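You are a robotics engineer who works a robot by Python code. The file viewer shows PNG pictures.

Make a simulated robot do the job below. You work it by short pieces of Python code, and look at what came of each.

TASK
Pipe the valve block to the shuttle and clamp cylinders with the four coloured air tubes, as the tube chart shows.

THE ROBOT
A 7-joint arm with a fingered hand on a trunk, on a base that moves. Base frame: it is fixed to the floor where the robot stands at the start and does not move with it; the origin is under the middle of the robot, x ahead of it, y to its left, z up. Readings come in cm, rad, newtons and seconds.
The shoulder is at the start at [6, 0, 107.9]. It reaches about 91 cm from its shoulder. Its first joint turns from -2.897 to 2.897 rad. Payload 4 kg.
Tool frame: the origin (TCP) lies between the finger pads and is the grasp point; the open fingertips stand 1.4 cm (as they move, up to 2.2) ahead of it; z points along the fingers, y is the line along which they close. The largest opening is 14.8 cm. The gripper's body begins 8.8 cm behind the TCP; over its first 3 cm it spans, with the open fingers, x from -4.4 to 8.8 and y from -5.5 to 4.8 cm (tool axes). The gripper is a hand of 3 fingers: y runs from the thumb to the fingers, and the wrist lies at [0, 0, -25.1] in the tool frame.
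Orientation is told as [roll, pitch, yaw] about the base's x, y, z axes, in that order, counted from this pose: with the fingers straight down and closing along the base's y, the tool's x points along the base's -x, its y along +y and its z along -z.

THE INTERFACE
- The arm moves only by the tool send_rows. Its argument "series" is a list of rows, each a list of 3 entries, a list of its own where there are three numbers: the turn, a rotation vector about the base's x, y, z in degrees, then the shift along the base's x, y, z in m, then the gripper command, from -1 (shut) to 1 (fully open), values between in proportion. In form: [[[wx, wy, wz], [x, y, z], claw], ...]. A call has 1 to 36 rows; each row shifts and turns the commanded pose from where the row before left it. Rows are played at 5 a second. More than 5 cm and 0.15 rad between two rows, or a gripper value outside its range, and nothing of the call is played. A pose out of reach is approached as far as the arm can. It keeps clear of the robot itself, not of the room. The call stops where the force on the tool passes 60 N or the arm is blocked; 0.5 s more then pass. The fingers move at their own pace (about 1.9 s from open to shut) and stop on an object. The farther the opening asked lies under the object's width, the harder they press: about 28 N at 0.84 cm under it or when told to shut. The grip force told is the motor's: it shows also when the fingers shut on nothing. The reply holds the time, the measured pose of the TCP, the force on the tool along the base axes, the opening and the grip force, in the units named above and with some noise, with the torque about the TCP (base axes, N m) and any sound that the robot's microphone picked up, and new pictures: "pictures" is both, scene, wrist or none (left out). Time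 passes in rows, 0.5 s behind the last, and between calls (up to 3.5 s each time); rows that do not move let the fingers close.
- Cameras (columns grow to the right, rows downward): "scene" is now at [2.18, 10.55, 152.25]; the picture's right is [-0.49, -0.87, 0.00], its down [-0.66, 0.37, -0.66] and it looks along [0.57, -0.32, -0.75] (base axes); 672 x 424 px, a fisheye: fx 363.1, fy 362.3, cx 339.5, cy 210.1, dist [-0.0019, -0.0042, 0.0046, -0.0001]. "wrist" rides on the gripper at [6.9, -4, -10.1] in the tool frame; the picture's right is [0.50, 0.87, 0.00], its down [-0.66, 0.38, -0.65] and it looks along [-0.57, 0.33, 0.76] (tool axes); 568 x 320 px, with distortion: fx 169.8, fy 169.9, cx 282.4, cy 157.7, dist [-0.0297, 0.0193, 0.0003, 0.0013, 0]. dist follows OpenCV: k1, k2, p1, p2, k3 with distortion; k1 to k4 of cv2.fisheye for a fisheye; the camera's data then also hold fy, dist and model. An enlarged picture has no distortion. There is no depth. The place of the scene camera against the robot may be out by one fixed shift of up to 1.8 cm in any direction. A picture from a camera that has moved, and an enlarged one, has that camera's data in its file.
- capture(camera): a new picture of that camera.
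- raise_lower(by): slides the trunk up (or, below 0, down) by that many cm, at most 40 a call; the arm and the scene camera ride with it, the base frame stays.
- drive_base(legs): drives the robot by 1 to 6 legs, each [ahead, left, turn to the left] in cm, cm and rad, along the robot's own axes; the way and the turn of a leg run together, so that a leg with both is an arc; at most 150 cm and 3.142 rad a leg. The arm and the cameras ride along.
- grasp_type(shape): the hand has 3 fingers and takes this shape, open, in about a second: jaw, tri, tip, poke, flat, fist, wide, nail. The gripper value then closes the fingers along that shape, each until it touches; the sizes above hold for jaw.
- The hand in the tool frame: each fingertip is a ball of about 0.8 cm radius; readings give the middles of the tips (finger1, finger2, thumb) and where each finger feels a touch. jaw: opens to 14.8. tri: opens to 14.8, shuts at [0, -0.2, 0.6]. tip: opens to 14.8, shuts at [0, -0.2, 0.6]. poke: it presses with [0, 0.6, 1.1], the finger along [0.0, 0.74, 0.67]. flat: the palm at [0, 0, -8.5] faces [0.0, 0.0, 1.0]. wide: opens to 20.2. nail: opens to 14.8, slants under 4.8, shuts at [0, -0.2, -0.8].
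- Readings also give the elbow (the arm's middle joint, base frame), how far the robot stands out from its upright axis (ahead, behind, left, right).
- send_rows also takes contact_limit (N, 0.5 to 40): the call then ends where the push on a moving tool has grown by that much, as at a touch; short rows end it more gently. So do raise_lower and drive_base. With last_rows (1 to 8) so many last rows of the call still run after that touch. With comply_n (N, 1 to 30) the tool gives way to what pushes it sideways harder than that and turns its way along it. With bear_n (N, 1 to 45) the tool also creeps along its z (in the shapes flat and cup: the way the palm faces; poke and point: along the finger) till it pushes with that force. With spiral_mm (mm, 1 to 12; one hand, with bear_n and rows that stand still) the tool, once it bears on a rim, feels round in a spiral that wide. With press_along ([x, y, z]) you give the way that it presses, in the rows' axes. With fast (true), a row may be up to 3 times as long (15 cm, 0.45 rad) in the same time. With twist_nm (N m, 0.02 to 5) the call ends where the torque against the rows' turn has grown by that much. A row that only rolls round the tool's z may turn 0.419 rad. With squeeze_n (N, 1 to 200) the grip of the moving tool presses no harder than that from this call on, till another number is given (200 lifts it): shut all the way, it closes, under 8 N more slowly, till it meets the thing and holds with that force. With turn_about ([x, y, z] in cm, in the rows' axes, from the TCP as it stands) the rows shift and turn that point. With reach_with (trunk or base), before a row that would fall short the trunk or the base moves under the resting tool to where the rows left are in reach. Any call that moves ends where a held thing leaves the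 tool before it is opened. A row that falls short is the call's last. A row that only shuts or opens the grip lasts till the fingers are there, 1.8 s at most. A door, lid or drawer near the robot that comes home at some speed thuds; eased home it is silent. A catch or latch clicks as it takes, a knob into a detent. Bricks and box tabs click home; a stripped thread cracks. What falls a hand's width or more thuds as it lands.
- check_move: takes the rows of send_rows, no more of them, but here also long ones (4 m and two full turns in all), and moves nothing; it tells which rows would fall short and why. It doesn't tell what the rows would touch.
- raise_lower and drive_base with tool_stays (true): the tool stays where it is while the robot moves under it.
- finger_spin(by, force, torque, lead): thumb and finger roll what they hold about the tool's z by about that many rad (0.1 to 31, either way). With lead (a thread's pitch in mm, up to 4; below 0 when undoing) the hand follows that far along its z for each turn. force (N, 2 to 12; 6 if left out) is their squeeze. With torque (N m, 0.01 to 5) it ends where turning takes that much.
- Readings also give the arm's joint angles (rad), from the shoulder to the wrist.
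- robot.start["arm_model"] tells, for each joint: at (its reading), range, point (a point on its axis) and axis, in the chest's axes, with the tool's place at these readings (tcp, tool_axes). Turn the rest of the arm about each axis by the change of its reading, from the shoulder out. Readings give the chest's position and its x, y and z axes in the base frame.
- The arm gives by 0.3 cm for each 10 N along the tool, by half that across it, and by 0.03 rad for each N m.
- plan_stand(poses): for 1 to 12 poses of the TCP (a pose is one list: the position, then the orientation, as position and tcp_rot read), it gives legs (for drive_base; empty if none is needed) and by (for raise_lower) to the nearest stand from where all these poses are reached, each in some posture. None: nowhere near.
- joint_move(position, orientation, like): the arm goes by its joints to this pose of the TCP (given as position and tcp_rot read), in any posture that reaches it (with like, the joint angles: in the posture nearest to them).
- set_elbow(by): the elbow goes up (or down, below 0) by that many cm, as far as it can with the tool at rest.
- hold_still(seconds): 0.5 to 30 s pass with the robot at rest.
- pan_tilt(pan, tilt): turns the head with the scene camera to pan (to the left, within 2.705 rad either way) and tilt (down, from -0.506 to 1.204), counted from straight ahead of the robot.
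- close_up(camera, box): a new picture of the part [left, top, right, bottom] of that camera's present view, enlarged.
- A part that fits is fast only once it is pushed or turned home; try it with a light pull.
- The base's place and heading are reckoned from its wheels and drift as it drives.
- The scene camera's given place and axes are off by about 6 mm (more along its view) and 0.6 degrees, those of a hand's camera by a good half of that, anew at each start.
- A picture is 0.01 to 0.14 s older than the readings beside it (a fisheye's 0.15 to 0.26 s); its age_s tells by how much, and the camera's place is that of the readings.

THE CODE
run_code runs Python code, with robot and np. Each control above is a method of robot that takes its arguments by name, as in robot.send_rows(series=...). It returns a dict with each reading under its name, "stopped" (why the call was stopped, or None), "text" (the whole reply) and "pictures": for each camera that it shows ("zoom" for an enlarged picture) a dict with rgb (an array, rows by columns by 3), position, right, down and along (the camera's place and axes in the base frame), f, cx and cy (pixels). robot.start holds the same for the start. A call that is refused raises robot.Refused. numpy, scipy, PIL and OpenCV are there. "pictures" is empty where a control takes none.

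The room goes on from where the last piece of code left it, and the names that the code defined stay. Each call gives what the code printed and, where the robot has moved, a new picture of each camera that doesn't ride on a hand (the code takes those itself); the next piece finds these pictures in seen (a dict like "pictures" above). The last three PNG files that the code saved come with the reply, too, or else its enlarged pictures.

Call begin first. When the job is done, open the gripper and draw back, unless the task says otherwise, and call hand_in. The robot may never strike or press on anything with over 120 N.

Request:
begin()

```text
The code runs in /workdir/runs/start0.
clock: 0.0
position: [33.2, -11.86, 113.91]
tcp_rot: [0.002, -0.001, 0.0]
force: [0.6, 0.5, 0.1]
wrist_torque: [-0.01, 0.02, -0.02]
grip_width: 14.78
finger_force: 0.1
shape: jaw
fingertips: [[7.01, 4.15, 0.64], [-7.15, 4.07, 0.61], [-0.04, -8.21, 0.52]]
joint angles: [-0.503, -0.276, -0.737, 1.957, -0.187, 1.395, -1.752]
elbow: [1.51, -5.13, 141.09]
trunk travel left (down, up): [-51.4, 7.6]
robot x, y, heading: [0.17, -0.01, 0.002]
stands out: [41.5, 28.5, 30.2, 26.1]
chest position: [-0.03, -0.13, 107.91]
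chest axes: [[1.0, 0.0, 0.0], [0.0, 1.0, 0.0], [0.0, 0.0, 1.0]]
head pan, tilt: [-0.508, 0.855]
at 0 s; pictures: scene
```

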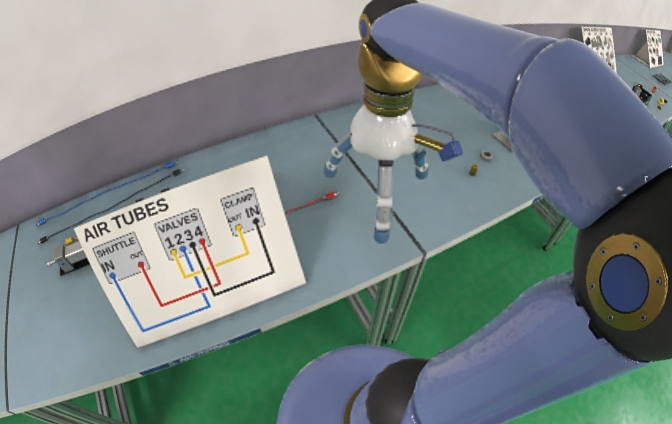

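```python
from PIL import Image
import json
print({k:(v if k not in('pictures',) else None) for k,v in robot.start.items() if k!='text'})
def save(p,name):
    Image.fromarray(p['rgb']).save(name)
r=robot.close_up(camera='scene',box=[60,140,330,360])
p=r['pictures']['zoom']; save(p,'a.png'); print(p['rgb'].shape,{k:v for k,v in p.items() if k!='rgb'})
r=robot.capture(camera='wrist'); p=r['pictures']['wrist']; save(p,'b.png'); print({k:v for k,v in p.items() if k!='rgb'})
print(r.keys())
```

```text
{'stopped': None, 'clock': 0.0, 'position': [33.2, -11.86, 113.91], 'tcp_rot': [0.002, -0.001, 0.0], 'force': [0.6, 0.5, 0.1], 'wrist_torque': [-0.01, 0.02, -0.02], 'grip_width': 14.78, 'finger_force': 0.1, 'shape': 'jaw', 'fingertips': [[7.01, 4.15, 0.64], [-7.15, 4.07, 0.61], [-0.04, -8.21, 0.52]], 'joint angles': [-0.503, -0.276, -0.737, 1.957, -0.187, 1.395, -1.752], 'elbow': [1.51, -5.13, 141.09], 'trunk travel left (down, up)': [-51.4, 7.6], 'robot x, y, heading': [0.17, -0.01, 0.002], 'stands out': [41.5, 28.5, 30.2, 26.1], 'chest position': [-0.03, -0.13, 107.91], 'chest axes': [[1.0, 0.0, 0.0], [0.0, 1.0, 0.0], [0.0, 0.0, 1.0]], 'head pan, tilt': [-0.508, 0.855], 'pictures': None, 'arm_model': {'at': [-0.50353, -0.27611, -0.73688, 1.95634, -0.18727, 1.39522, -1.75179], 'range': [[-2.86234, 2.86234], [-1.46608, 2.05949], [-2.56563, 2.56563], [0.03491, 2.56563], [-2.86234, 2.86234], [-2.00713, 2.00713], [-3.00197, 3.00197]], 'point': [[6.0, 0.0, -16.17], [6.0, 0.0, 0.02], [3.59, -1.33, 9.73], [1.42, -5.33, 33.14], [11.94, -7.95, 34.86], [33.24, -11.85, 31.02], [33.24, -11.85, 24.02]], 'axis': [[0.0, 0.0, -1.0], [-0.4825, 0.8759, 0.0], [-0.2388, -0.1316, 0.9621], [0.209, 0.9606, 0.1833], [0.9685, -0.1774, -0.1747], [0.1802, 0.9836, 0.0], [-0.0001, 0.0, -1.0]], 'slides':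 [False, False, False, False, False, False, False], 'tcp': [33.24, -11.85, 5.95], 'tool_axes': [[-1.0, 0.0002, 0.0001], [0.0002, 1.0, 0.0], [-0.0001, 0.0, -1.0]]}}
(672, 672, 3) {'position': array([  2.18,  10.55, 152.25]), 'right': array([-0.486, -0.874,  0.   ]), 'down': array([-0.6592,  0.3665, -0.6566]), 'along': array([ 0.5739, -0.3191, -0.7542]), 'f': 652.8, 'cx': 689.1, 'cy': 231.7, 'age_s': 0.188}
{'position': array([ 26.45, -15.79, 123.87]), 'right': array([-0.4994,  0.8664,  0.0012]), 'down': array([0.6561, 0.3771, 0.6537]), 'along': array([ 0.5659,  0.3272, -0.7568]), 'f': 169.8, 'cx': 282.4, 'cy': 157.7, 'fy': 169.9, 'dist': array([-0.0297,  0.0193,  0.0003,  0.0013,  0.    ]), 'model': 'radial', 'age_s': 0.013}
dict_keys(['stopped', 'text', 'taken', 'pictures'])
at 0 s; pictures: a.png, b.png
```

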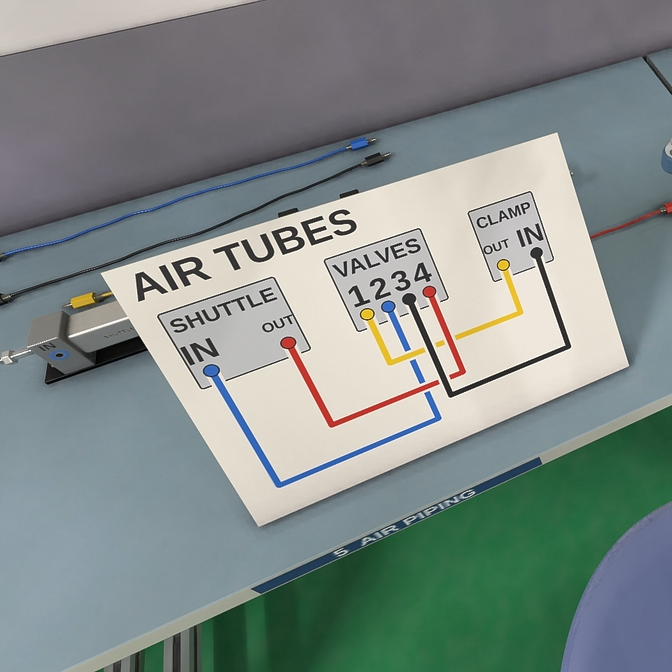

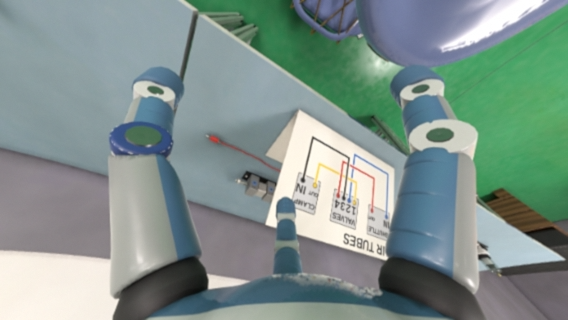

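```python
r=robot.raise_lower(by=7)
print(r['text'])
r=robot.pan_tilt(pan=0.1,tilt=0.85); save(r['pictures']['scene'],'a.png'); print(r['text'])
r=robot.pan_tilt(pan=1.2,tilt=0.7); save(r['pictures']['scene'],'b.png')
r=robot.pan_tilt(pan=-1.4,tilt=0.7); save(r['pictures']['scene'],'c.png')
r=robot.pan_tilt(pan=0.1,tilt=0.85)
```

```text
clock: 1.4
position: [33.25, -11.67, 120.79]
tcp_rot: [0.002, -0.001, 0.0]
force: [0.4, -0.3, 1.3]
wrist_torque: [0.0, -0.02, -0.02]
grip_width: 14.78
finger_force: 0.1
shape: jaw
fingertips: [[7.01, 4.15, 0.64], [-7.15, 4.07, 0.61], [-0.04, -8.21, 0.52]]
joint angles: [-0.504, -0.278, -0.738, 1.96, -0.188, 1.393, -1.751]
elbow: [1.63, -5.37, 147.94]
trunk travel left (down, up): [-58.4, 0.6]
robot x, y, heading: [0.17, -0.01, 0.002]
stands out: [41.5, 28.5, 30.2, 26.1]
chest position: [-0.02, -0.04, 114.92]
chest axes: [[1.0, 0.0, 0.0], [0.0, 1.0, -0.0001], [0.0, 0.0001, 1.0]]
head pan, tilt: [-0.508, 0.855]
clock: 2.8
position: [33.26, -11.68, 120.82]
tcp_rot: [0.002, -0.001, 0.0]
force: [-0.1, -0.4, 0.5]
wrist_torque: [-0.01, 0.0, -0.02]
grip_width: 14.78
finger_force: 0.0
shape: jaw
fingertips: [[7.01, 4.15, 0.64], [-7.15, 4.07, 0.61], [-0.04, -8.21, 0.52]]
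joint angles: [-0.504, -0.278, -0.738, 1.958, -0.188, 1.393, -1.751]
elbow: [1.33, -5.53, 148.35]
trunk travel left (down, up): [-58.4, 0.6]
robot x, y, heading: [0.17, -0.01, 0.002]
stands out: [41.5, 28.5, 33.5, 26.1]
chest position: [-0.02, -0.05, 114.91]
chest axes: [[1.0, 0.0, 0.0], [0.0, 1.0, 0.0], [0.0, 0.0, 1.0]]
head pan, tilt: [0.099, 0.848]
at 9 s; pictures: scene, a.png, b.png, c.png
```

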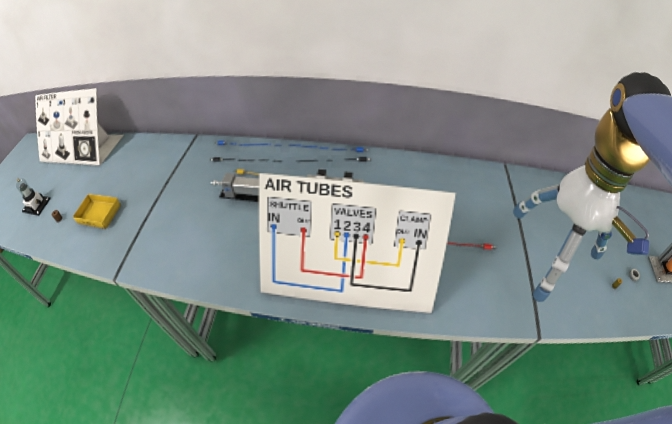

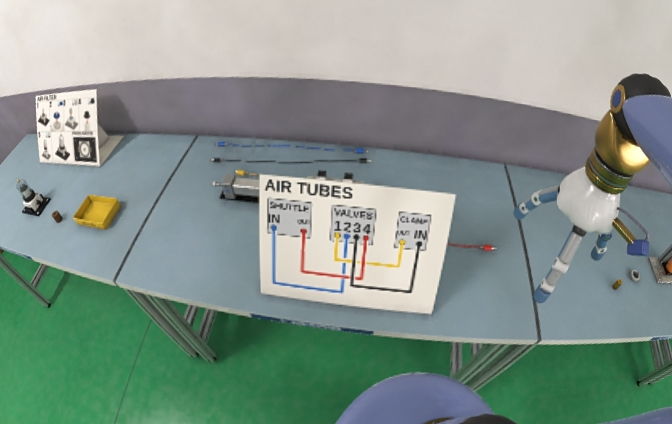

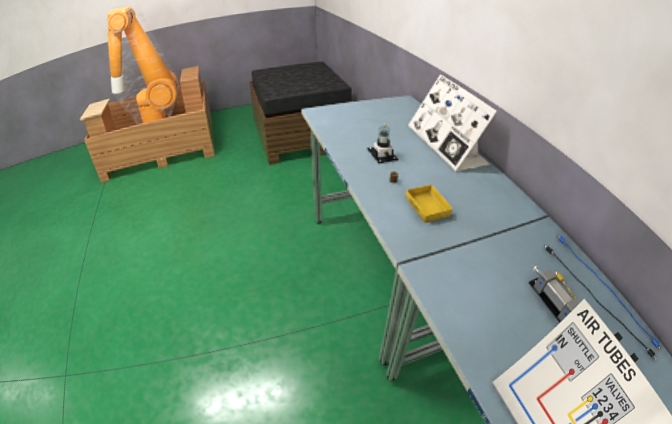

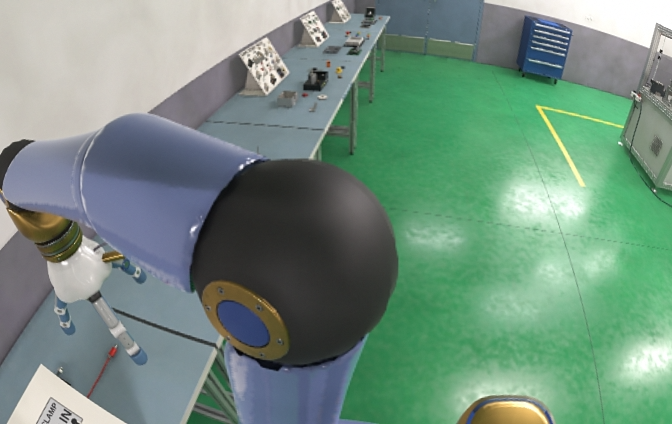

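```python
import cv2
from scipy.spatial.transform import Rotation as Rot
np.set_printoptions(precision=3,suppress=True,linewidth=150)
def ray(p,u,v):
    f=p['f']; fy=p.get('fy',f)
    K=np.array([[f,0,p['cx']],[0,fy,p['cy']],[0,0,1.]])
    pt=np.array([[[u,v]]],float)
    m=p.get('model')
    if m is None or 'dist' not in p:
        x,y=(u-p['cx'])/f,(v-p['cy'])/fy
    elif 'fish' in m:
        x,y=cv2.fisheye.undistortPoints(pt,K,np.array(p['dist'],float))[0,0]
    else:
        x,y=cv2.undistortPointsIter(pt,K,np.array(p['dist'],float),None,None,(3,50,1e-9))[0,0]
    d=x*np.array(p['right'])+y*np.array(p['down'])+np.array(p['along'])
    return np.array(p['position'],float),d/np.linalg.norm(d)
def proj(p,X):
    X=np.atleast_2d(np.array(X,float))-np.array(p['position'])
    c=np.stack([X@np.array(p['right']),X@np.array(p['down']),X@np.array(p['along'])],1)
    f=p['f']; fy=p.get('fy',f)
    K=np.array([[f,0,p['cx']],[0,fy,p['cy']],[0,0,1.]])
    m=p.get('model')
    if m is None or 'dist' not in p:
        return np.stack([c[:,0]/c[:,2]*f+p['cx'],c[:,1]/c[:,2]*fy+p['cy']],1)
    if 'fish' in m:
        return cv2.fisheye.projectPoints(c[None],np.zeros(3),np.zeros(3),K,np.array(p['dist'],float))[0][0]
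    return cv2.projectPoints(c,np.zeros(3),np.zeros(3),K,np.array(p['dist'],float))[0][:,0]
def onz(p,u,v,z):
    o,d=ray(p,u,v); return o+d*(z-o[2])/d[2]
def onplane(p,u,v,P0,n):
    o,d=ray(p,u,v); n=np.array(n,float); return o+d*((np.array(P0)-o)@n)/(d@n)
def tri(*obs):
    A=np.zeros((3,3));b=np.zeros(3);R=[]
    for p,u,v in obs:
        o,d=ray(p,u,v); M=np.eye(3)-np.outer(d,d); A+=M;b+=M@o;R.append((o,M))
    X=np.linalg.solve(A,b)
    return X,np.array([np.linalg.norm(M@(X-o)) for o,M in R])
S0=robot.start['pictures']['scene']; print({k:v for k,v in S0.items() if k!='rgb'})
W0=p
S1=seen['scene']; print({k:v for k,v in S1.items() if k!='rgb'})
print('card TL', tri((S0,74,227),(S1,259,174)))
print('card TR', tri((S0,268,155),(S1,456,192),(W0,264,224)))
print('card BR', tri((S0,306,283),(S1,433,312),(W0,298,109)))
print('red end', tri((S0,331,197),(S1,488,246),(W0,213,139)))
r=robot.close_up(camera='scene',box=[190,110,400,240]); Z1=r['pictures']['zoom']; save(Z1,'a.png')
r=robot.close_up(camera='scene',box=[340,150,560,350]); Z2=r['pictures']['zoom']; save(Z2,'b.png')
```

```text
{'position': array([  2.18,  10.55, 152.25]), 'right': array([-0.486, -0.874,  0.   ]), 'down': array([-0.659,  0.366, -0.657]), 'along': array([ 0.574, -0.319, -0.754]), 'f': 363.1, 'cx': 339.5, 'cy': 210.1, 'fy': 362.3, 'dist': array([-0.002, -0.004,  0.005, -0.   ]), 'model': 'fisheye', 'age_s': 0.188}
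{'position': array([  3.33,  16.03, 159.32]), 'right': array([ 0.099, -0.995,  0.   ]), 'down': array([-0.749, -0.074, -0.659]), 'along': array([ 0.656,  0.065, -0.752]), 'f': 363.1, 'cx': 339.5, 'cy': 210.1, 'fy': 362.3, 'dist': array([-0.002, -0.004,  0.005, -0.   ]), 'model': 'fisheye', 'age_s': 0.191}
card TL (array([ 58.342,  38.937, 106.383]), array([0.203, 0.203]))
card TR (array([ 55.898,  -3.11 , 107.147]), array([0.246, 0.25 , 0.099]))
card BR (array([41.148, -2.458, 81.407]), array([0.294, 0.155, 0.2  ]))
red end (array([ 61.424, -19.416,  81.944]), array([0.503, 0.252, 0.258]))
at 9 s; pictures: a.png, b.png
```

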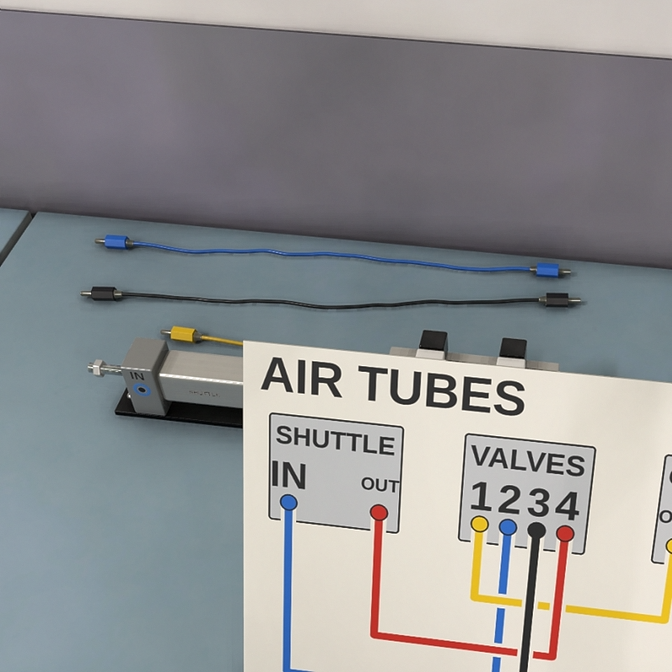

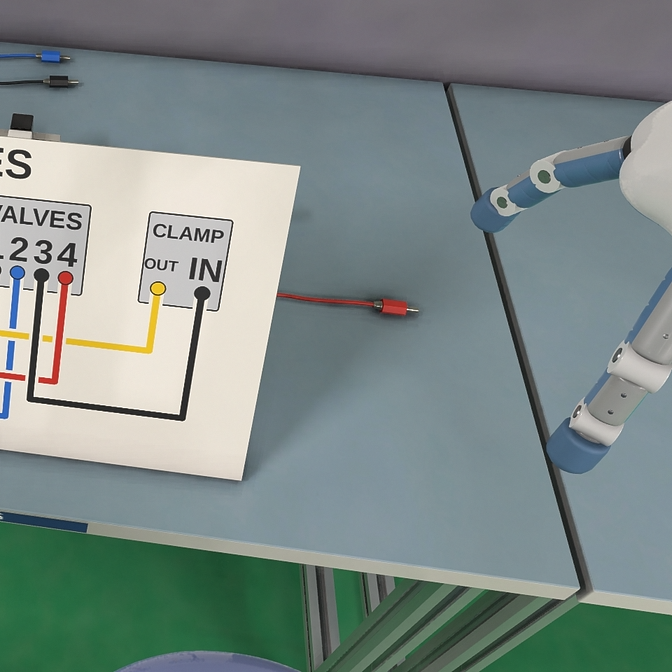

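```python
ZT=81
for nm,(u,v) in dict(blueL=(115,241),blueR=(548,270),blackL=(101,293),blackR=(557,299),yelL=(182,334),back1=(33,212),back2=(660,267),plate=(117,414)).items():
    print(nm,onz(Z1,u,v,ZT+0.5))
print(onz(Z2,580,590,ZT),onz(Z2,100,523,ZT),onz(Z2,446,84,ZT),onz(Z2,243,480,ZT),onz(S1,260,292,ZT))
R0=np.diag([-1.,1,-1])
def rpy2R(a): return Rot.from_euler('xyz',a).as_matrix()@R0
def R2rpy(R): return Rot.from_matrix(R@R0.T).as_euler('xyz')
ST={'g':1.0}
def upd(r):
    if 'position' in r:
        ST['p']=np.array(r['position']); ST['R']=rpy2R(r['tcp_rot']); ST['r']=r
    return r
def brief(r):
    print('t',r['clock'],'pos',r['position'],'rot',r['tcp_rot'],'F',r['force'],'T',r['wrist_torque'],'w',r['grip_width'],'ff',r['finger_force'],'stop',r['stopped'], {k:r[k] for k in r if 'sound' in k or 'touch' in k or 'heard' in k})
def mkrows(p,R,g=None,step=4.0,ang=0.13,p0=None,Rs=None):
    p0=ST['p'] if p0 is None else p0; Rs=ST['R'] if Rs is None else Rs
    g=ST['g'] if g is None else g
    dp=np.array(p,float)-p0; w=Rot.from_matrix(R@Rs.T).as_rotvec()
    n=max(1,int(np.ceil(max(np.linalg.norm(dp)/step,np.linalg.norm(w)/ang))))
    return [[np.degrees(w/n).tolist(),(dp/n/100).tolist(),float(g)] for _ in range(n)]
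def goto(p=None,R=None,g=None,step=4.0,ang=0.13,quiet=False,**kw):
    p=ST['p'] if p is None else p; R=ST['R'] if R is None else R
    if g is not None: ST['g']=g
    rows=mkrows(p,R,None,step,ang)
    for i in range(0,len(rows),36):
        r=upd(robot.send_rows(series=rows[i:i+36],**kw))
        if r['stopped']: break
    if not quiet or r['stopped']: brief(r)
    return r
def chk(p,R):
    r=robot.check_move(series=mkrows(p,R,step=15,ang=0.4)); print(r['text']); return r
def wrist(name=None):
    p=robot.capture(camera='wrist')['pictures']['wrist']
    if name: save(p,name)
    return p
def zoom(cam,box,name=None):
    p=robot.close_up(camera=cam,box=[int(b) for b in box])['pictures']['zoom']
    if name: save(p,name)
    return p
def big(p,name,s=2):
    im=Image.fromarray(p['rgb']); im.resize((im.width*s,im.height*s),Image.LANCZOS).save(name)
upd(robot.hold_still(seconds=0.5))
chk([62,10,124],rpy2R([0,0,0]))
chk([72,10,122],rpy2R([0,0,-np.pi/2]))
```

```text
blueL [99.084 68.54  81.5  ]
blueR [98.819 18.475 81.5  ]
blackL [90.022 67.105 81.5  ]
blackR [93.983 17.195 81.5  ]
yelL [84.438 56.375 81.5  ]
back1 [103.492  80.025  81.5  ]
back2 [100.594   5.958  81.5  ]
plate [72.463 59.474 81.5  ]
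[ 34.174 -29.875  81.   ] [35.935 10.313 81.   ] [ 98.93  -33.056  81.   ] [41.218 -2.516 81.   ] [42.926 39.638 81.   ]
every row is in reach
fingertips at the last pose, as now bent (base frame): [[54.9, 13.9, 123.4], [69.1, 13.9, 123.4], [62.0, 1.6, 123.4]]
would fall short: row 4 (row 4: the arm is stretched; short by 9.2 cm and 0.332 rad; no clear posture reaches the last pose from here; it does with the base 20.0 cm ahead and 0.0 to the left; it does with the tool turned by [0.0, -0.524, 0.0] rad about the base axes; with reach_with the robot looks for a place from which the rows are in reach)
fingertips at the last pose, as now bent (base frame): [[76.1, 16.9, 121.4], [76.1, 2.7, 121.4], [63.8, 9.8, 121.4]]
at 10 s; pictures: scene
```

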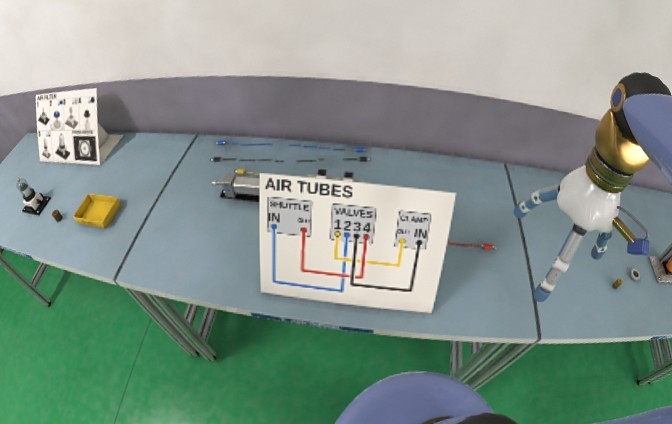

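```python
goto([62,10,123],rpy2R([0,0,0]))
W1=wrist(); big(W1,'a.png')
goto([62,15,122],rpy2R([0,0,-1.0]))
W2=wrist(); big(W2,'b.png')
print(ST['r']['text'])
```

```text
t 12.2 pos [61.68, 9.9, 122.95] rot [-0.004, 0.001, -0.001] F [0.5, -0.1, 0.5] T [-0.02, 0.01, -0.01] w 14.78 ff 0.0 stop None {}
t 14.2 pos [62.08, 14.89, 121.89] rot [0.003, 0.0, -1.004] F [-0.8, -0.1, -1.1] T [0.02, 0.02, -0.02] w 14.78 ff 0.1 stop None {}
clock: 14.2
position: [62.08, 14.89, 121.89]
tcp_rot: [0.003, 0.0, -1.004]
force: [-0.8, -0.1, -1.1]
wrist_torque: [0.02, 0.02, -0.02]
grip_width: 14.78
finger_force: 0.1
shape: jaw
fingertips: [[7.01, 4.15, 0.64], [-7.15, 4.07, 0.61], [-0.04, -8.21, 0.52]]
joint angles: [-0.382, 0.935, -0.698, 0.34, 0.588, 1.929, -0.417]
elbow: [33.65, 8.24, 132.49]
joints allow a turn about the tool's z of: [0.0, 0.0]
trunk travel left (down, up): [-58.4, 0.6]
robot x, y, heading: [0.17, -0.01, 0.002]
stands out: [70.6, 28.5, 33.5, 26.1]
chest position: [-0.01, -0.04, 114.91]
chest axes: [[1.0, 0.0, -0.0001], [0.0, 1.0, 0.0], [0.0001, 0.0, 1.0]]
head pan, tilt: [0.099, 0.852]
at 14 s; pictures: scene, a.png, b.png
```

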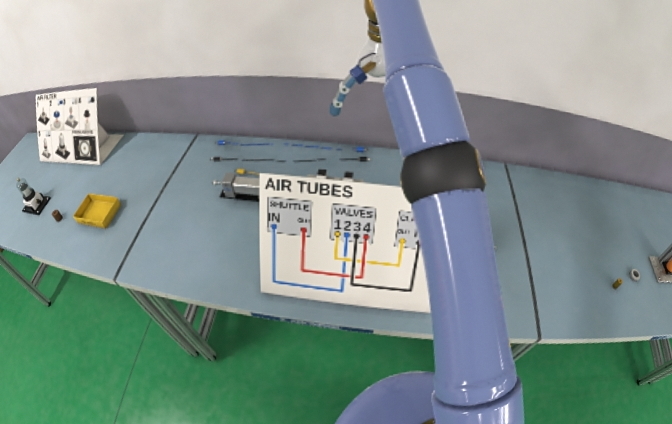

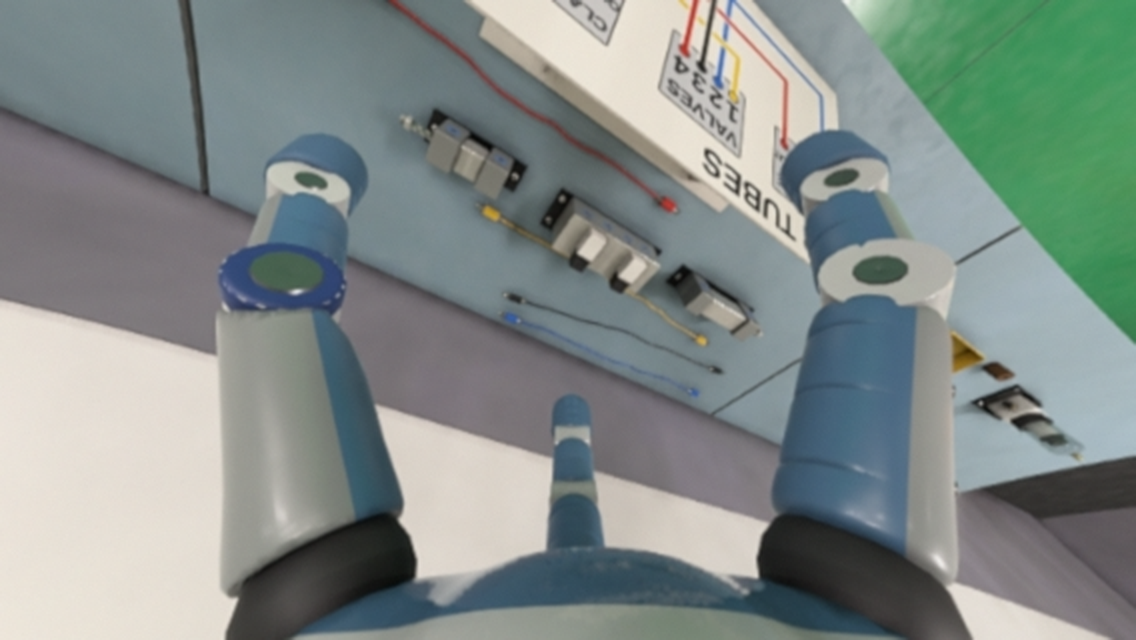

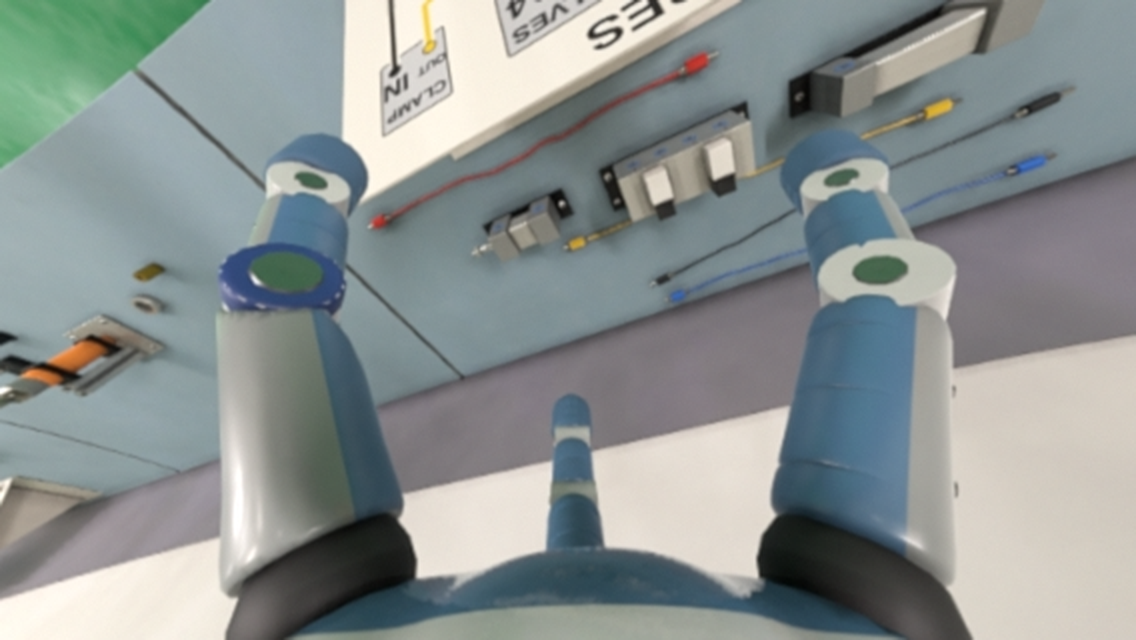

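```python
A1=zoom('wrist',[290,10,400,120],'a.png')
A2=zoom('wrist',[175,55,305,165],'b.png')
A3=zoom('wrist',[380,0,540,100],'c.png')
```

```text
at 14 s; pictures: a.png, b.png, c.png
```

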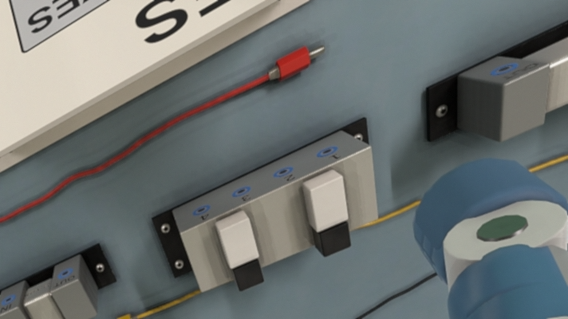

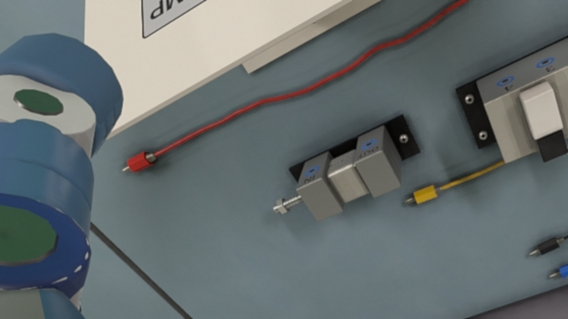

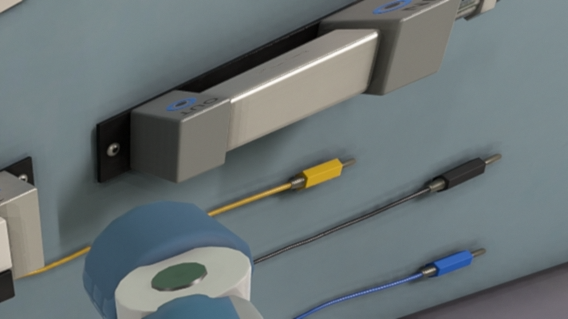

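```python
goto([58,-20,122],rpy2R([0,0,0]))
goto([60,-20,98],rpy2R([0,0,0.7]))
W3=wrist(); big(W3,'a.png'); print(ST['r']['joint angles'],ST['r']['elbow'])
uv=proj(W3,[61.4,-19.4,81.6])[0]; print(uv)
A4=zoom('wrist',[uv[0]-45,max(0,uv[1]-25),uv[0]+45,max(0,uv[1]-25)+55],'b.png')
```

```text
t 16.4 pos [58.21, -19.91, 122.0] rot [0.002, 0.002, 0.011] F [0.2, -0.2, 0.6] T [-0.01, 0.01, -0.05] w 14.78 ff 0.1 stop None {}
t 18.4 pos [60.1, -20.01, 98.09] rot [-0.006, 0.0, 0.692] F [-0.3, 1.3, 0.4] T [-0.01, 0.02, 0.01] w 14.78 ff 0.1 stop None {}
[0.138, 0.857, -0.38, 1.232, 0.318, 1.105, -2.803] [33.25, -5.11, 134.46]
[276.401  88.865]
at 18 s; pictures: scene, a.png, b.png
```

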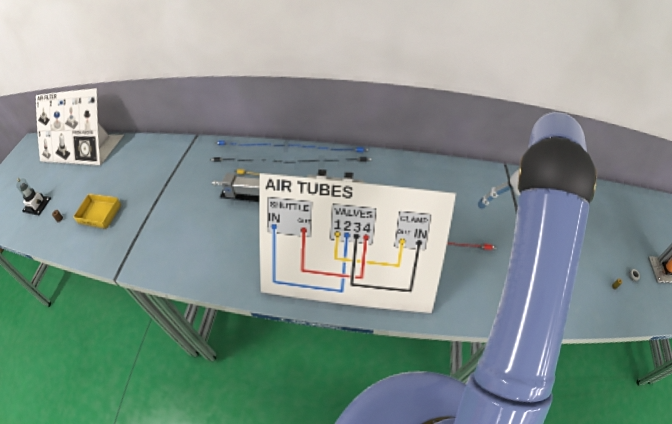

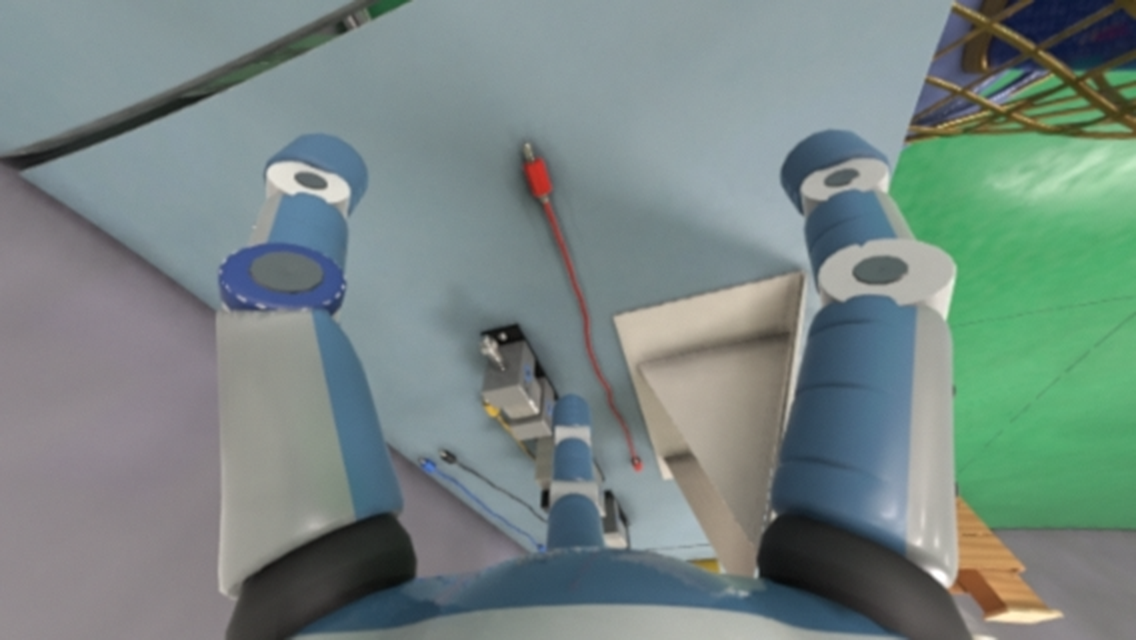

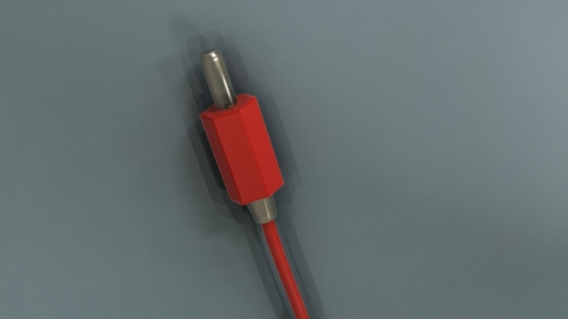

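```python
A5=zoom('wrist',[290,120,420,300],'a.png')
A6=zoom('wrist',[220,150,310,230],'b.png')
print(onz(W3,615/2,316/2,81),onz(W3,802/2,272/2,81),onz(W3,660/2,477/2,81),onz(W3,638/2,360/2,81))
print(tri((W3,537/2,177/2),(W2,381/2,220/2),(Z2,394,306)))
print(tri((W3,637/2,464/2),(W2,696/2,65/2),(W1,667/2,204/2)))
print(tri((W3,615/2,316/2),(W2,455/2,158/2),(W1,480/2,37/2)))
```

```text
[60.608 -3.609 81.   ] [42.395 -2.844 81.   ] [62.822 36.258 81.   ] [59.815  4.04  81.   ]
(array([ 62.744, -19.622,  80.22 ]), array([0.138, 0.354, 0.445]))
(array([65.842, 31.07 , 80.424]), array([0.055, 0.195, 0.185]))
(array([60.895, -2.607, 79.805]), array([0.148, 0.147, 0.233]))
at 18 s; pictures: a.png, b.png
```

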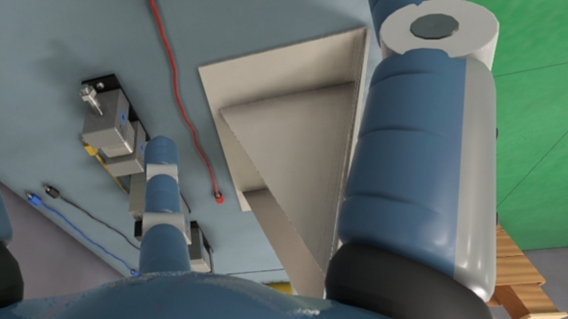

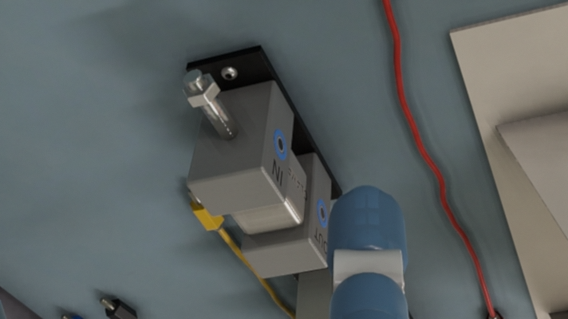

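```python
import time
goto([58,-22,104],rpy2R([0,0,0]))
robot.pan_tilt(pan=-0.55,tilt=0.6)
def grip(g,n=1,**kw):
    ST['g']=g
    r=upd(robot.send_rows(series=[[[0,0,0],[0,0,0],float(g)]]*n,**kw)); return r
ims=[]
for sh in ['jaw','tip','nail']:
    r=upd(robot.grasp_type(shape=sh))
    for g in [-0.5,-0.7,-0.8,-1]:
        r=grip(g,2); print(sh,g,r['grip_width'],r['fingertips'],r['finger_force'])
        if g==-0.8:
            w=wrist(); 
            s=robot.capture(camera='scene')['pictures']['scene']; uv=proj(s,ST['p']+[0,0,6])[0]
            z=zoom('scene',[uv[0]-55,uv[1]-55,uv[0]+55,uv[1]+55])
            ims.append(np.vstack([cv2.resize(z['rgb'],(568,568)),w['rgb']]))
Image.fromarray(np.hstack(ims)).save('a.png')
print(r['text'])
```

```text
t 20.1 pos [57.92, -21.82, 103.94] rot [0.0, -0.002, 0.003] F [-0.3, -0.4, 0.6] T [0.0, 0.04, -0.01] w 14.78 ff 0.0 stop None {}
jaw -0.5 3.61 [[2.26, 1.25, 0.56], [-2.28, 1.28, 0.57], [0.03, -2.54, 0.56]] 0.1
jaw -0.7 2.26 [[1.61, 0.82, 0.61], [-1.58, 0.9, 0.6], [0.01, -1.94, 0.58]] 0.1
jaw -0.8 1.38 [[1.27, 0.7, 0.45], [-1.18, 0.56, 0.57], [0.03, -1.5, 0.65]] 0.0
jaw -1 0.01 [[0.55, 0.28, 0.59], [-0.55, 0.3, 0.59], [0.0, -0.53, 0.6]] 27.2
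tip -0.5 3.66 [[2.26, 1.24, 0.59], [-2.33, 1.3, 0.64], [-0.04, -2.59, 0.59]] 0.0
tip -0.7 2.16 [[1.56, 0.98, 0.64], [-1.5, 0.85, 0.63], [-0.01, -1.88, 0.62]] 0.1
tip -0.8 1.34 [[0.99, 0.44, 0.36], [-0.86, 0.53, 0.41], [0.0, -1.2, 0.52]] 0.1
tip -1 0.0 [[0.49, 0.49, 0.5], [-0.5, 0.45, 0.62], [0.04, -0.53, 0.62]] 27.8
nail -0.5 3.67 [[2.31, 1.31, -0.8], [-2.2, 1.25, -0.78], [-0.04, -2.76, -0.87]] 0.0
nail -0.7 2.22 [[1.52, 0.95, -0.95], [-1.51, 0.76, -0.9], [0.0, -1.92, -0.93]] 0.0
nail -0.8 1.44 [[1.21, 0.7, -0.9], [-1.18, 0.67, -0.88], [0.01, -1.51, -0.87]] 0.1
nail -1 0.0 [[0.44, 0.32, -0.87], [-0.47, 0.31, -0.94], [0.02, -0.49, -0.91]] 28.3
clock: 44.6
position: [57.94, -21.81, 103.9]
tcp_rot: [0.0, -0.002, 0.005]
force: [-0.4, 0.1, -0.3]
mean force: [-0.09, 0.28, -0.1]
wrist_torque: [-0.01, -0.01, 0.02]
grip_width: 0.0
finger_force: 28.3
shape: nail
fingertips: [[0.44, 0.32, -0.87], [-0.47, 0.31, -0.94], [0.02, -0.49, -0.91]]
joint angles: [0.087, 0.782, -0.552, 1.237, 0.405, 1.227, -2.217]
elbow: [31.75, -4.24, 136.86]
joints allow a turn about the tool's z of: [5.585, -0.873]
trunk travel left (down, up): [-58.4, 0.6]
robot x, y, heading: [0.17, -0.01, 0.002]
stands out: [63.7, 28.5, 32.6, 28.0]
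chest position: [-0.03, 0.02, 115.08]
chest axes: [[1.0, 0.0, -0.0001], [0.0, 1.0, 0.0], [0.0001, 0.0, 1.0]]
head pan, tilt: [-0.548, 0.602]
at 45 s; pictures: scene, a.png
```

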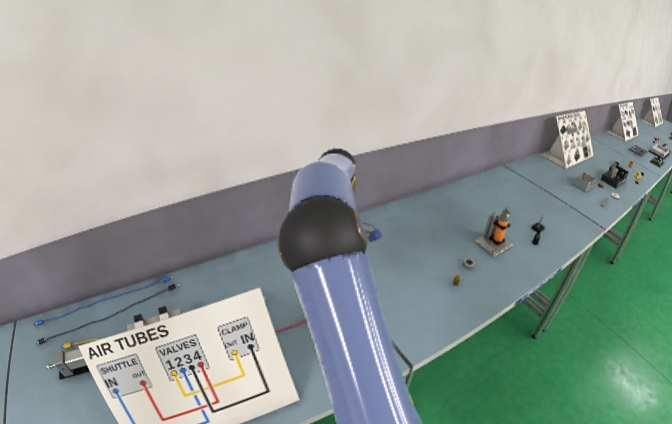

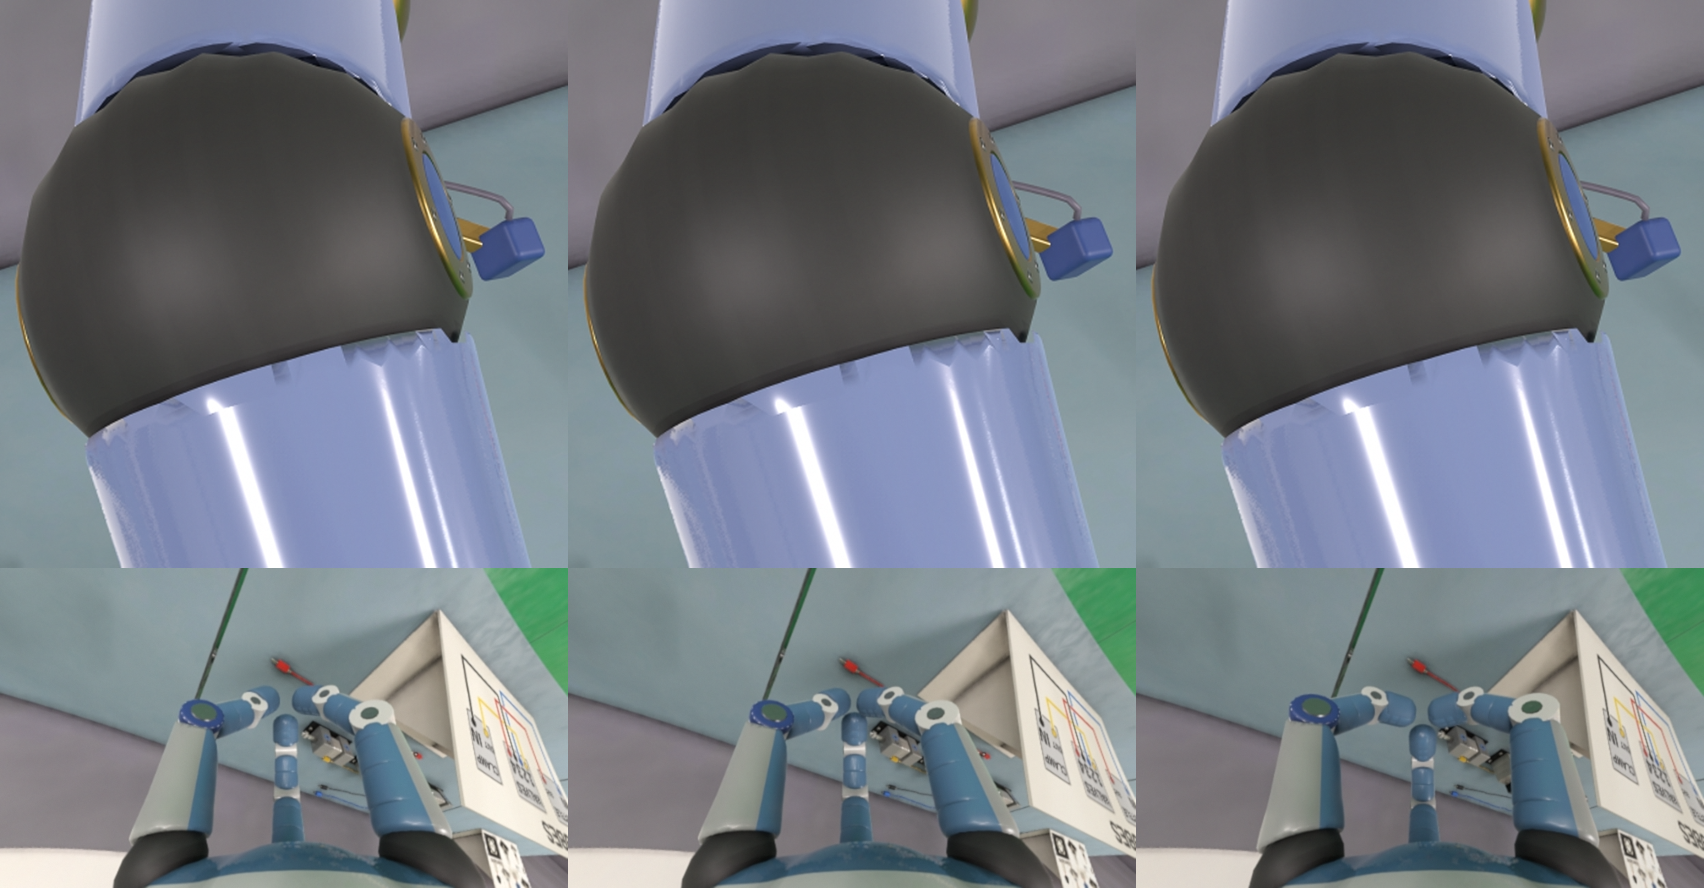

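```python
r=upd(robot.grasp_type(shape='jaw')); ST['g']=1
goto([50,-22,122],rpy2R([0,0,0]))
goto([36,0,124],rpy2R([0,0,0]),g=-0.75)
grip(-0.75,3)
robot.pan_tilt(pan=-0.45,tilt=0.7)
def handshot(sz=75):
    s=robot.capture(camera='scene')['pictures']['scene']; uv=proj(s,ST['p']-ST['R'][:,2]*6)[0]
    return zoom('scene',[uv[0]-sz,uv[1]-sz,uv[0]+sz,uv[1]+sz])
H1=handshot(); save(H1,'a.png'); HP1=(ST['p'].copy(),ST['R'].copy()); print(ST['r']['fingertips'])
goto([36,0,124],rpy2R([0,0,-0.9]))
H2=handshot(); save(H2,'b.png'); HP2=(ST['p'].copy(),ST['R'].copy())
HW=wrist(); big(HW,'c.png')
```

```text
t 47.2 pos [49.91, -22.29, 122.25] rot [0.002, -0.001, -0.003] F [0.2, -0.1, 0.6] T [0.01, 0.05, 0.0] w 14.66 ff 0.1 stop None {}
t 49.0 pos [36.04, -0.07, 123.98] rot [-0.003, -0.002, -0.004] F [-0.5, -0.1, -0.4] T [-0.04, 0.04, 0.0] w 5.04 ff 0.0 stop None {}
[[1.43, 0.75, 0.62], [-1.43, 0.93, 0.59], [0.05, -1.69, 0.53]]
t 53.2 pos [35.87, 0.12, 123.9] rot [-0.005, 0.001, -0.897] F [0.2, 0.1, 0.3] T [-0.02, -0.01, -0.01] w 1.78 ff 0.0 stop None {}
at 53 s; pictures: scene, a.png, b.png, c.png
```

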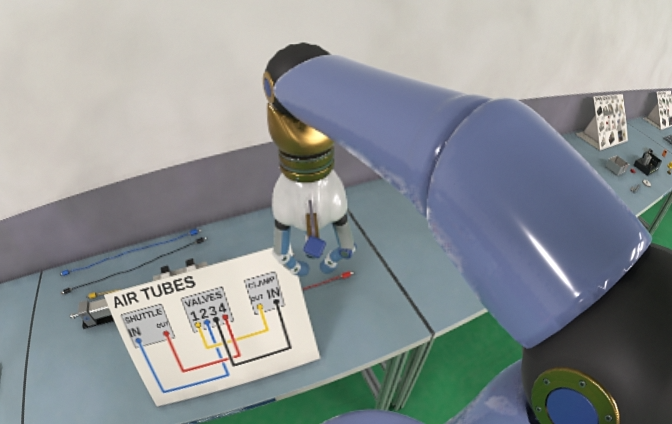

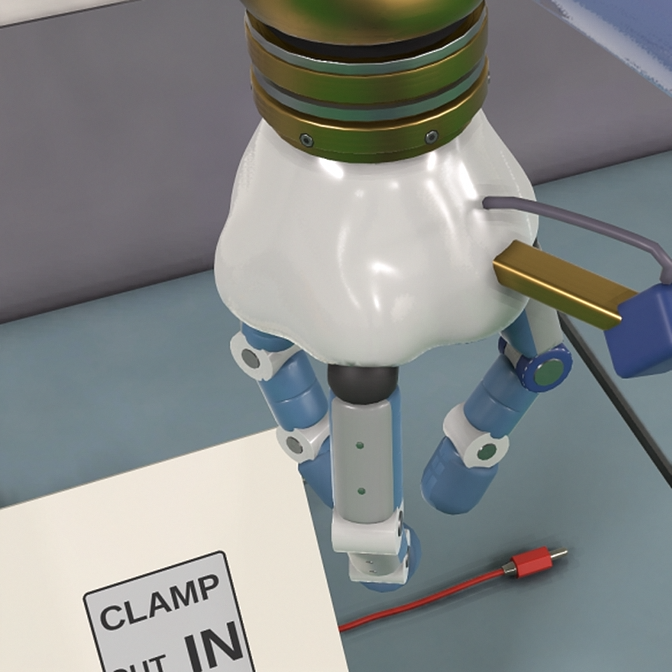

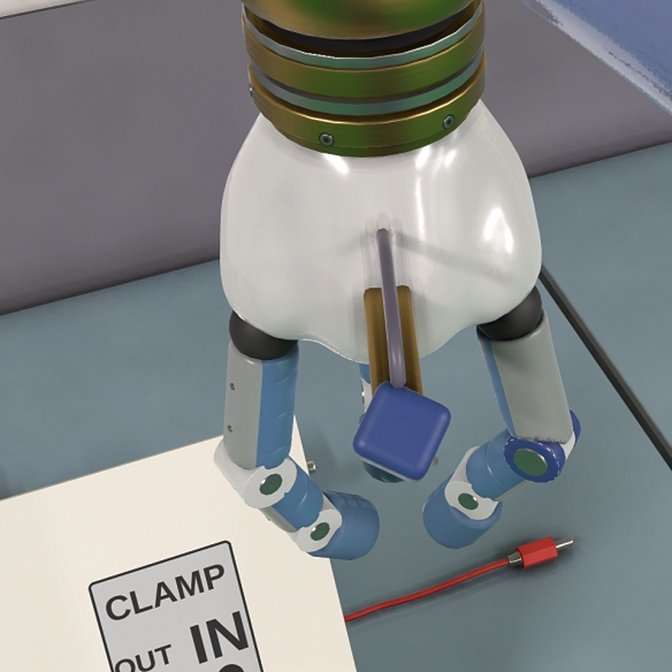

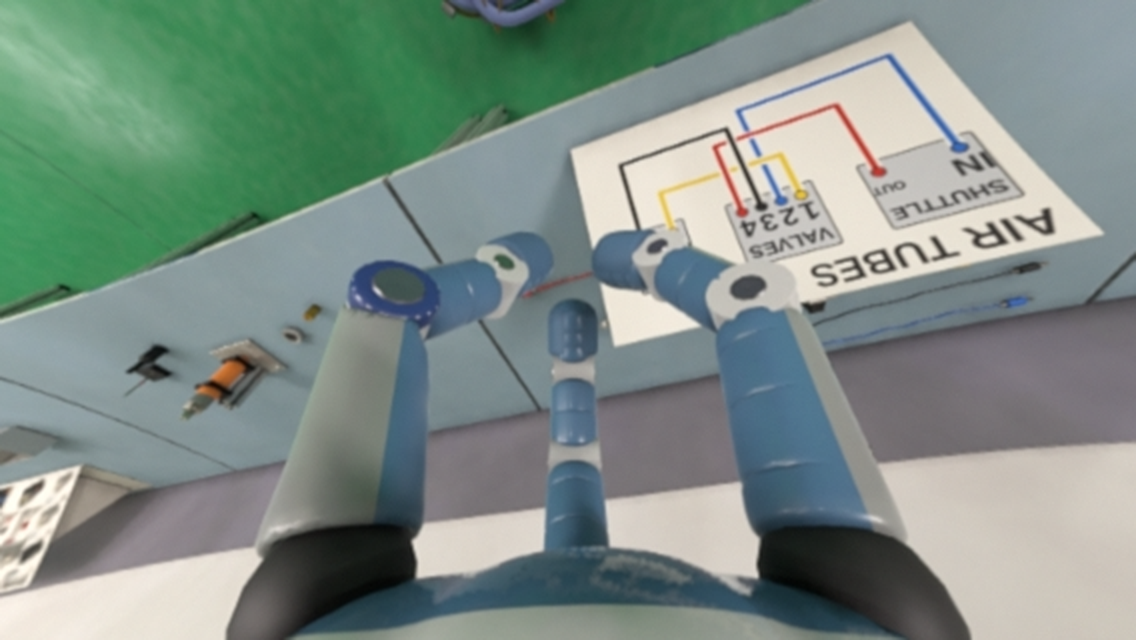

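```python
goto([50,-22,122],rpy2R([0,0,-0.9]),g=1)
goto([48,-25,108],rpy2R([0,0,-2.2]))
goto([48,-25,108],rpy2R([0,0,-3.1]))
print(ST['r']['joint angles'])
B1=wrist(); big(B1,'a.png')
r=robot.pan_tilt(pan=0.3,tilt=1.2); B2=r['pictures']['scene']
print(robot.plan_stand(poses=[[99,18.5,81.5,0,0,0]])['text'])
print(robot.plan_stand(poses=[[70,57,84,0,0,0],[70,-2,84,0,0,0]])['text'])
```

```text
t 55.0 pos [50.23, -22.04, 121.96] rot [-0.006, 0.006, -0.892] F [0.8, 0.0, -0.5] T [-0.02, -0.01, -0.01] w 14.68 ff 0.1 stop None {}
t 57.5 pos [48.02, -24.91, 108.01] rot [0.002, -0.005, -2.208] F [0.6, 0.2, 0.2] T [0.02, 0.02, 0.0] w 14.8 ff 0.1 stop None {}
t 59.2 pos [48.02, -25.0, 108.03] rot [0.004, 0.0, -3.101] F [-0.6, 0.8, 0.3] T [-0.01, 0.0, -0.01] w 14.8 ff 0.1 stop None {}
[-0.129, 0.646, -0.991, 1.562, 0.56, 1.236, 0.578]
legs: [[37.5, 15.0, 0.0]]
by: -30.0
legs: [[22.5, 30.0, 0.0]]
by: 0.0
at 61 s; pictures: scene, a.png
```

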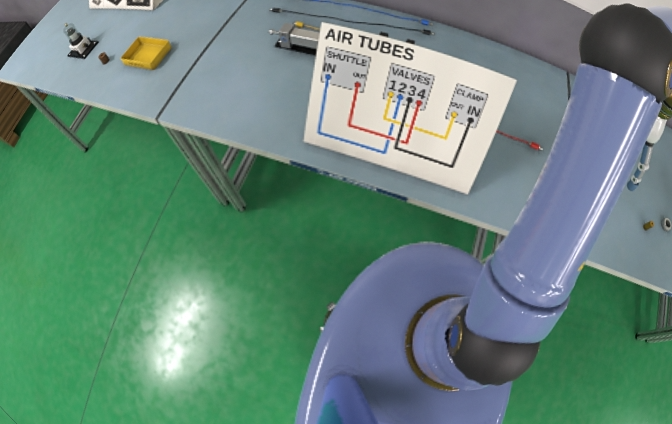

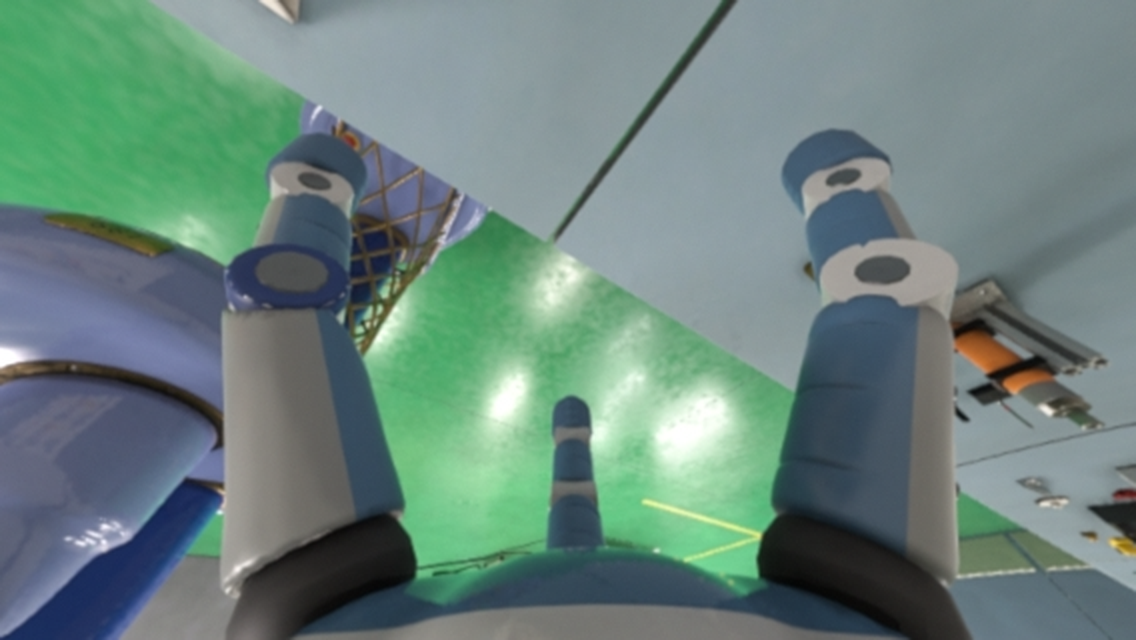

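```python
goto([48,-20,108],rpy2R([0,0,-3.1]))
goto([48,-20,108],Rot.from_euler('z',-0.9).as_matrix()@ST['R'])
print(ST['r']['joint angles'])
B3=wrist(); big(B3,'a.png')
goto([50,-22,98])
B4=wrist(); big(B4,'b.png')
print(B3['position'],B3['along'],B4['position'])
```

```text
t 61.5 pos [47.98, -20.05, 107.89] rot [0.002, 0.0, -3.098] F [-1.6, 0.5, -0.8] T [0.0, -0.03, 0.0] w 14.8 ff 0.0 stop None {}
t 63.3 pos [47.95, -19.97, 108.1] rot [-0.004, 0.003, 2.283] F [0.0, -1.1, -0.1] T [0.0, -0.02, 0.02] w 14.8 ff 0.1 stop None {}
[-0.38, 0.709, -1.236, 1.663, 0.7, 1.283, 1.436]
t 64.3 pos [50.12, -21.95, 97.99] rot [-0.002, 0.0, 2.285] F [-0.3, 0.7, 0.1] T [0.03, 0.04, 0.02] w 14.8 ff 0.2 stop None {}
[ 55.41 -22.7  118.18] [-0.615  0.217 -0.758] [ 57.57 -24.71 108.11]
at 64 s; pictures: scene, a.png, b.png
```

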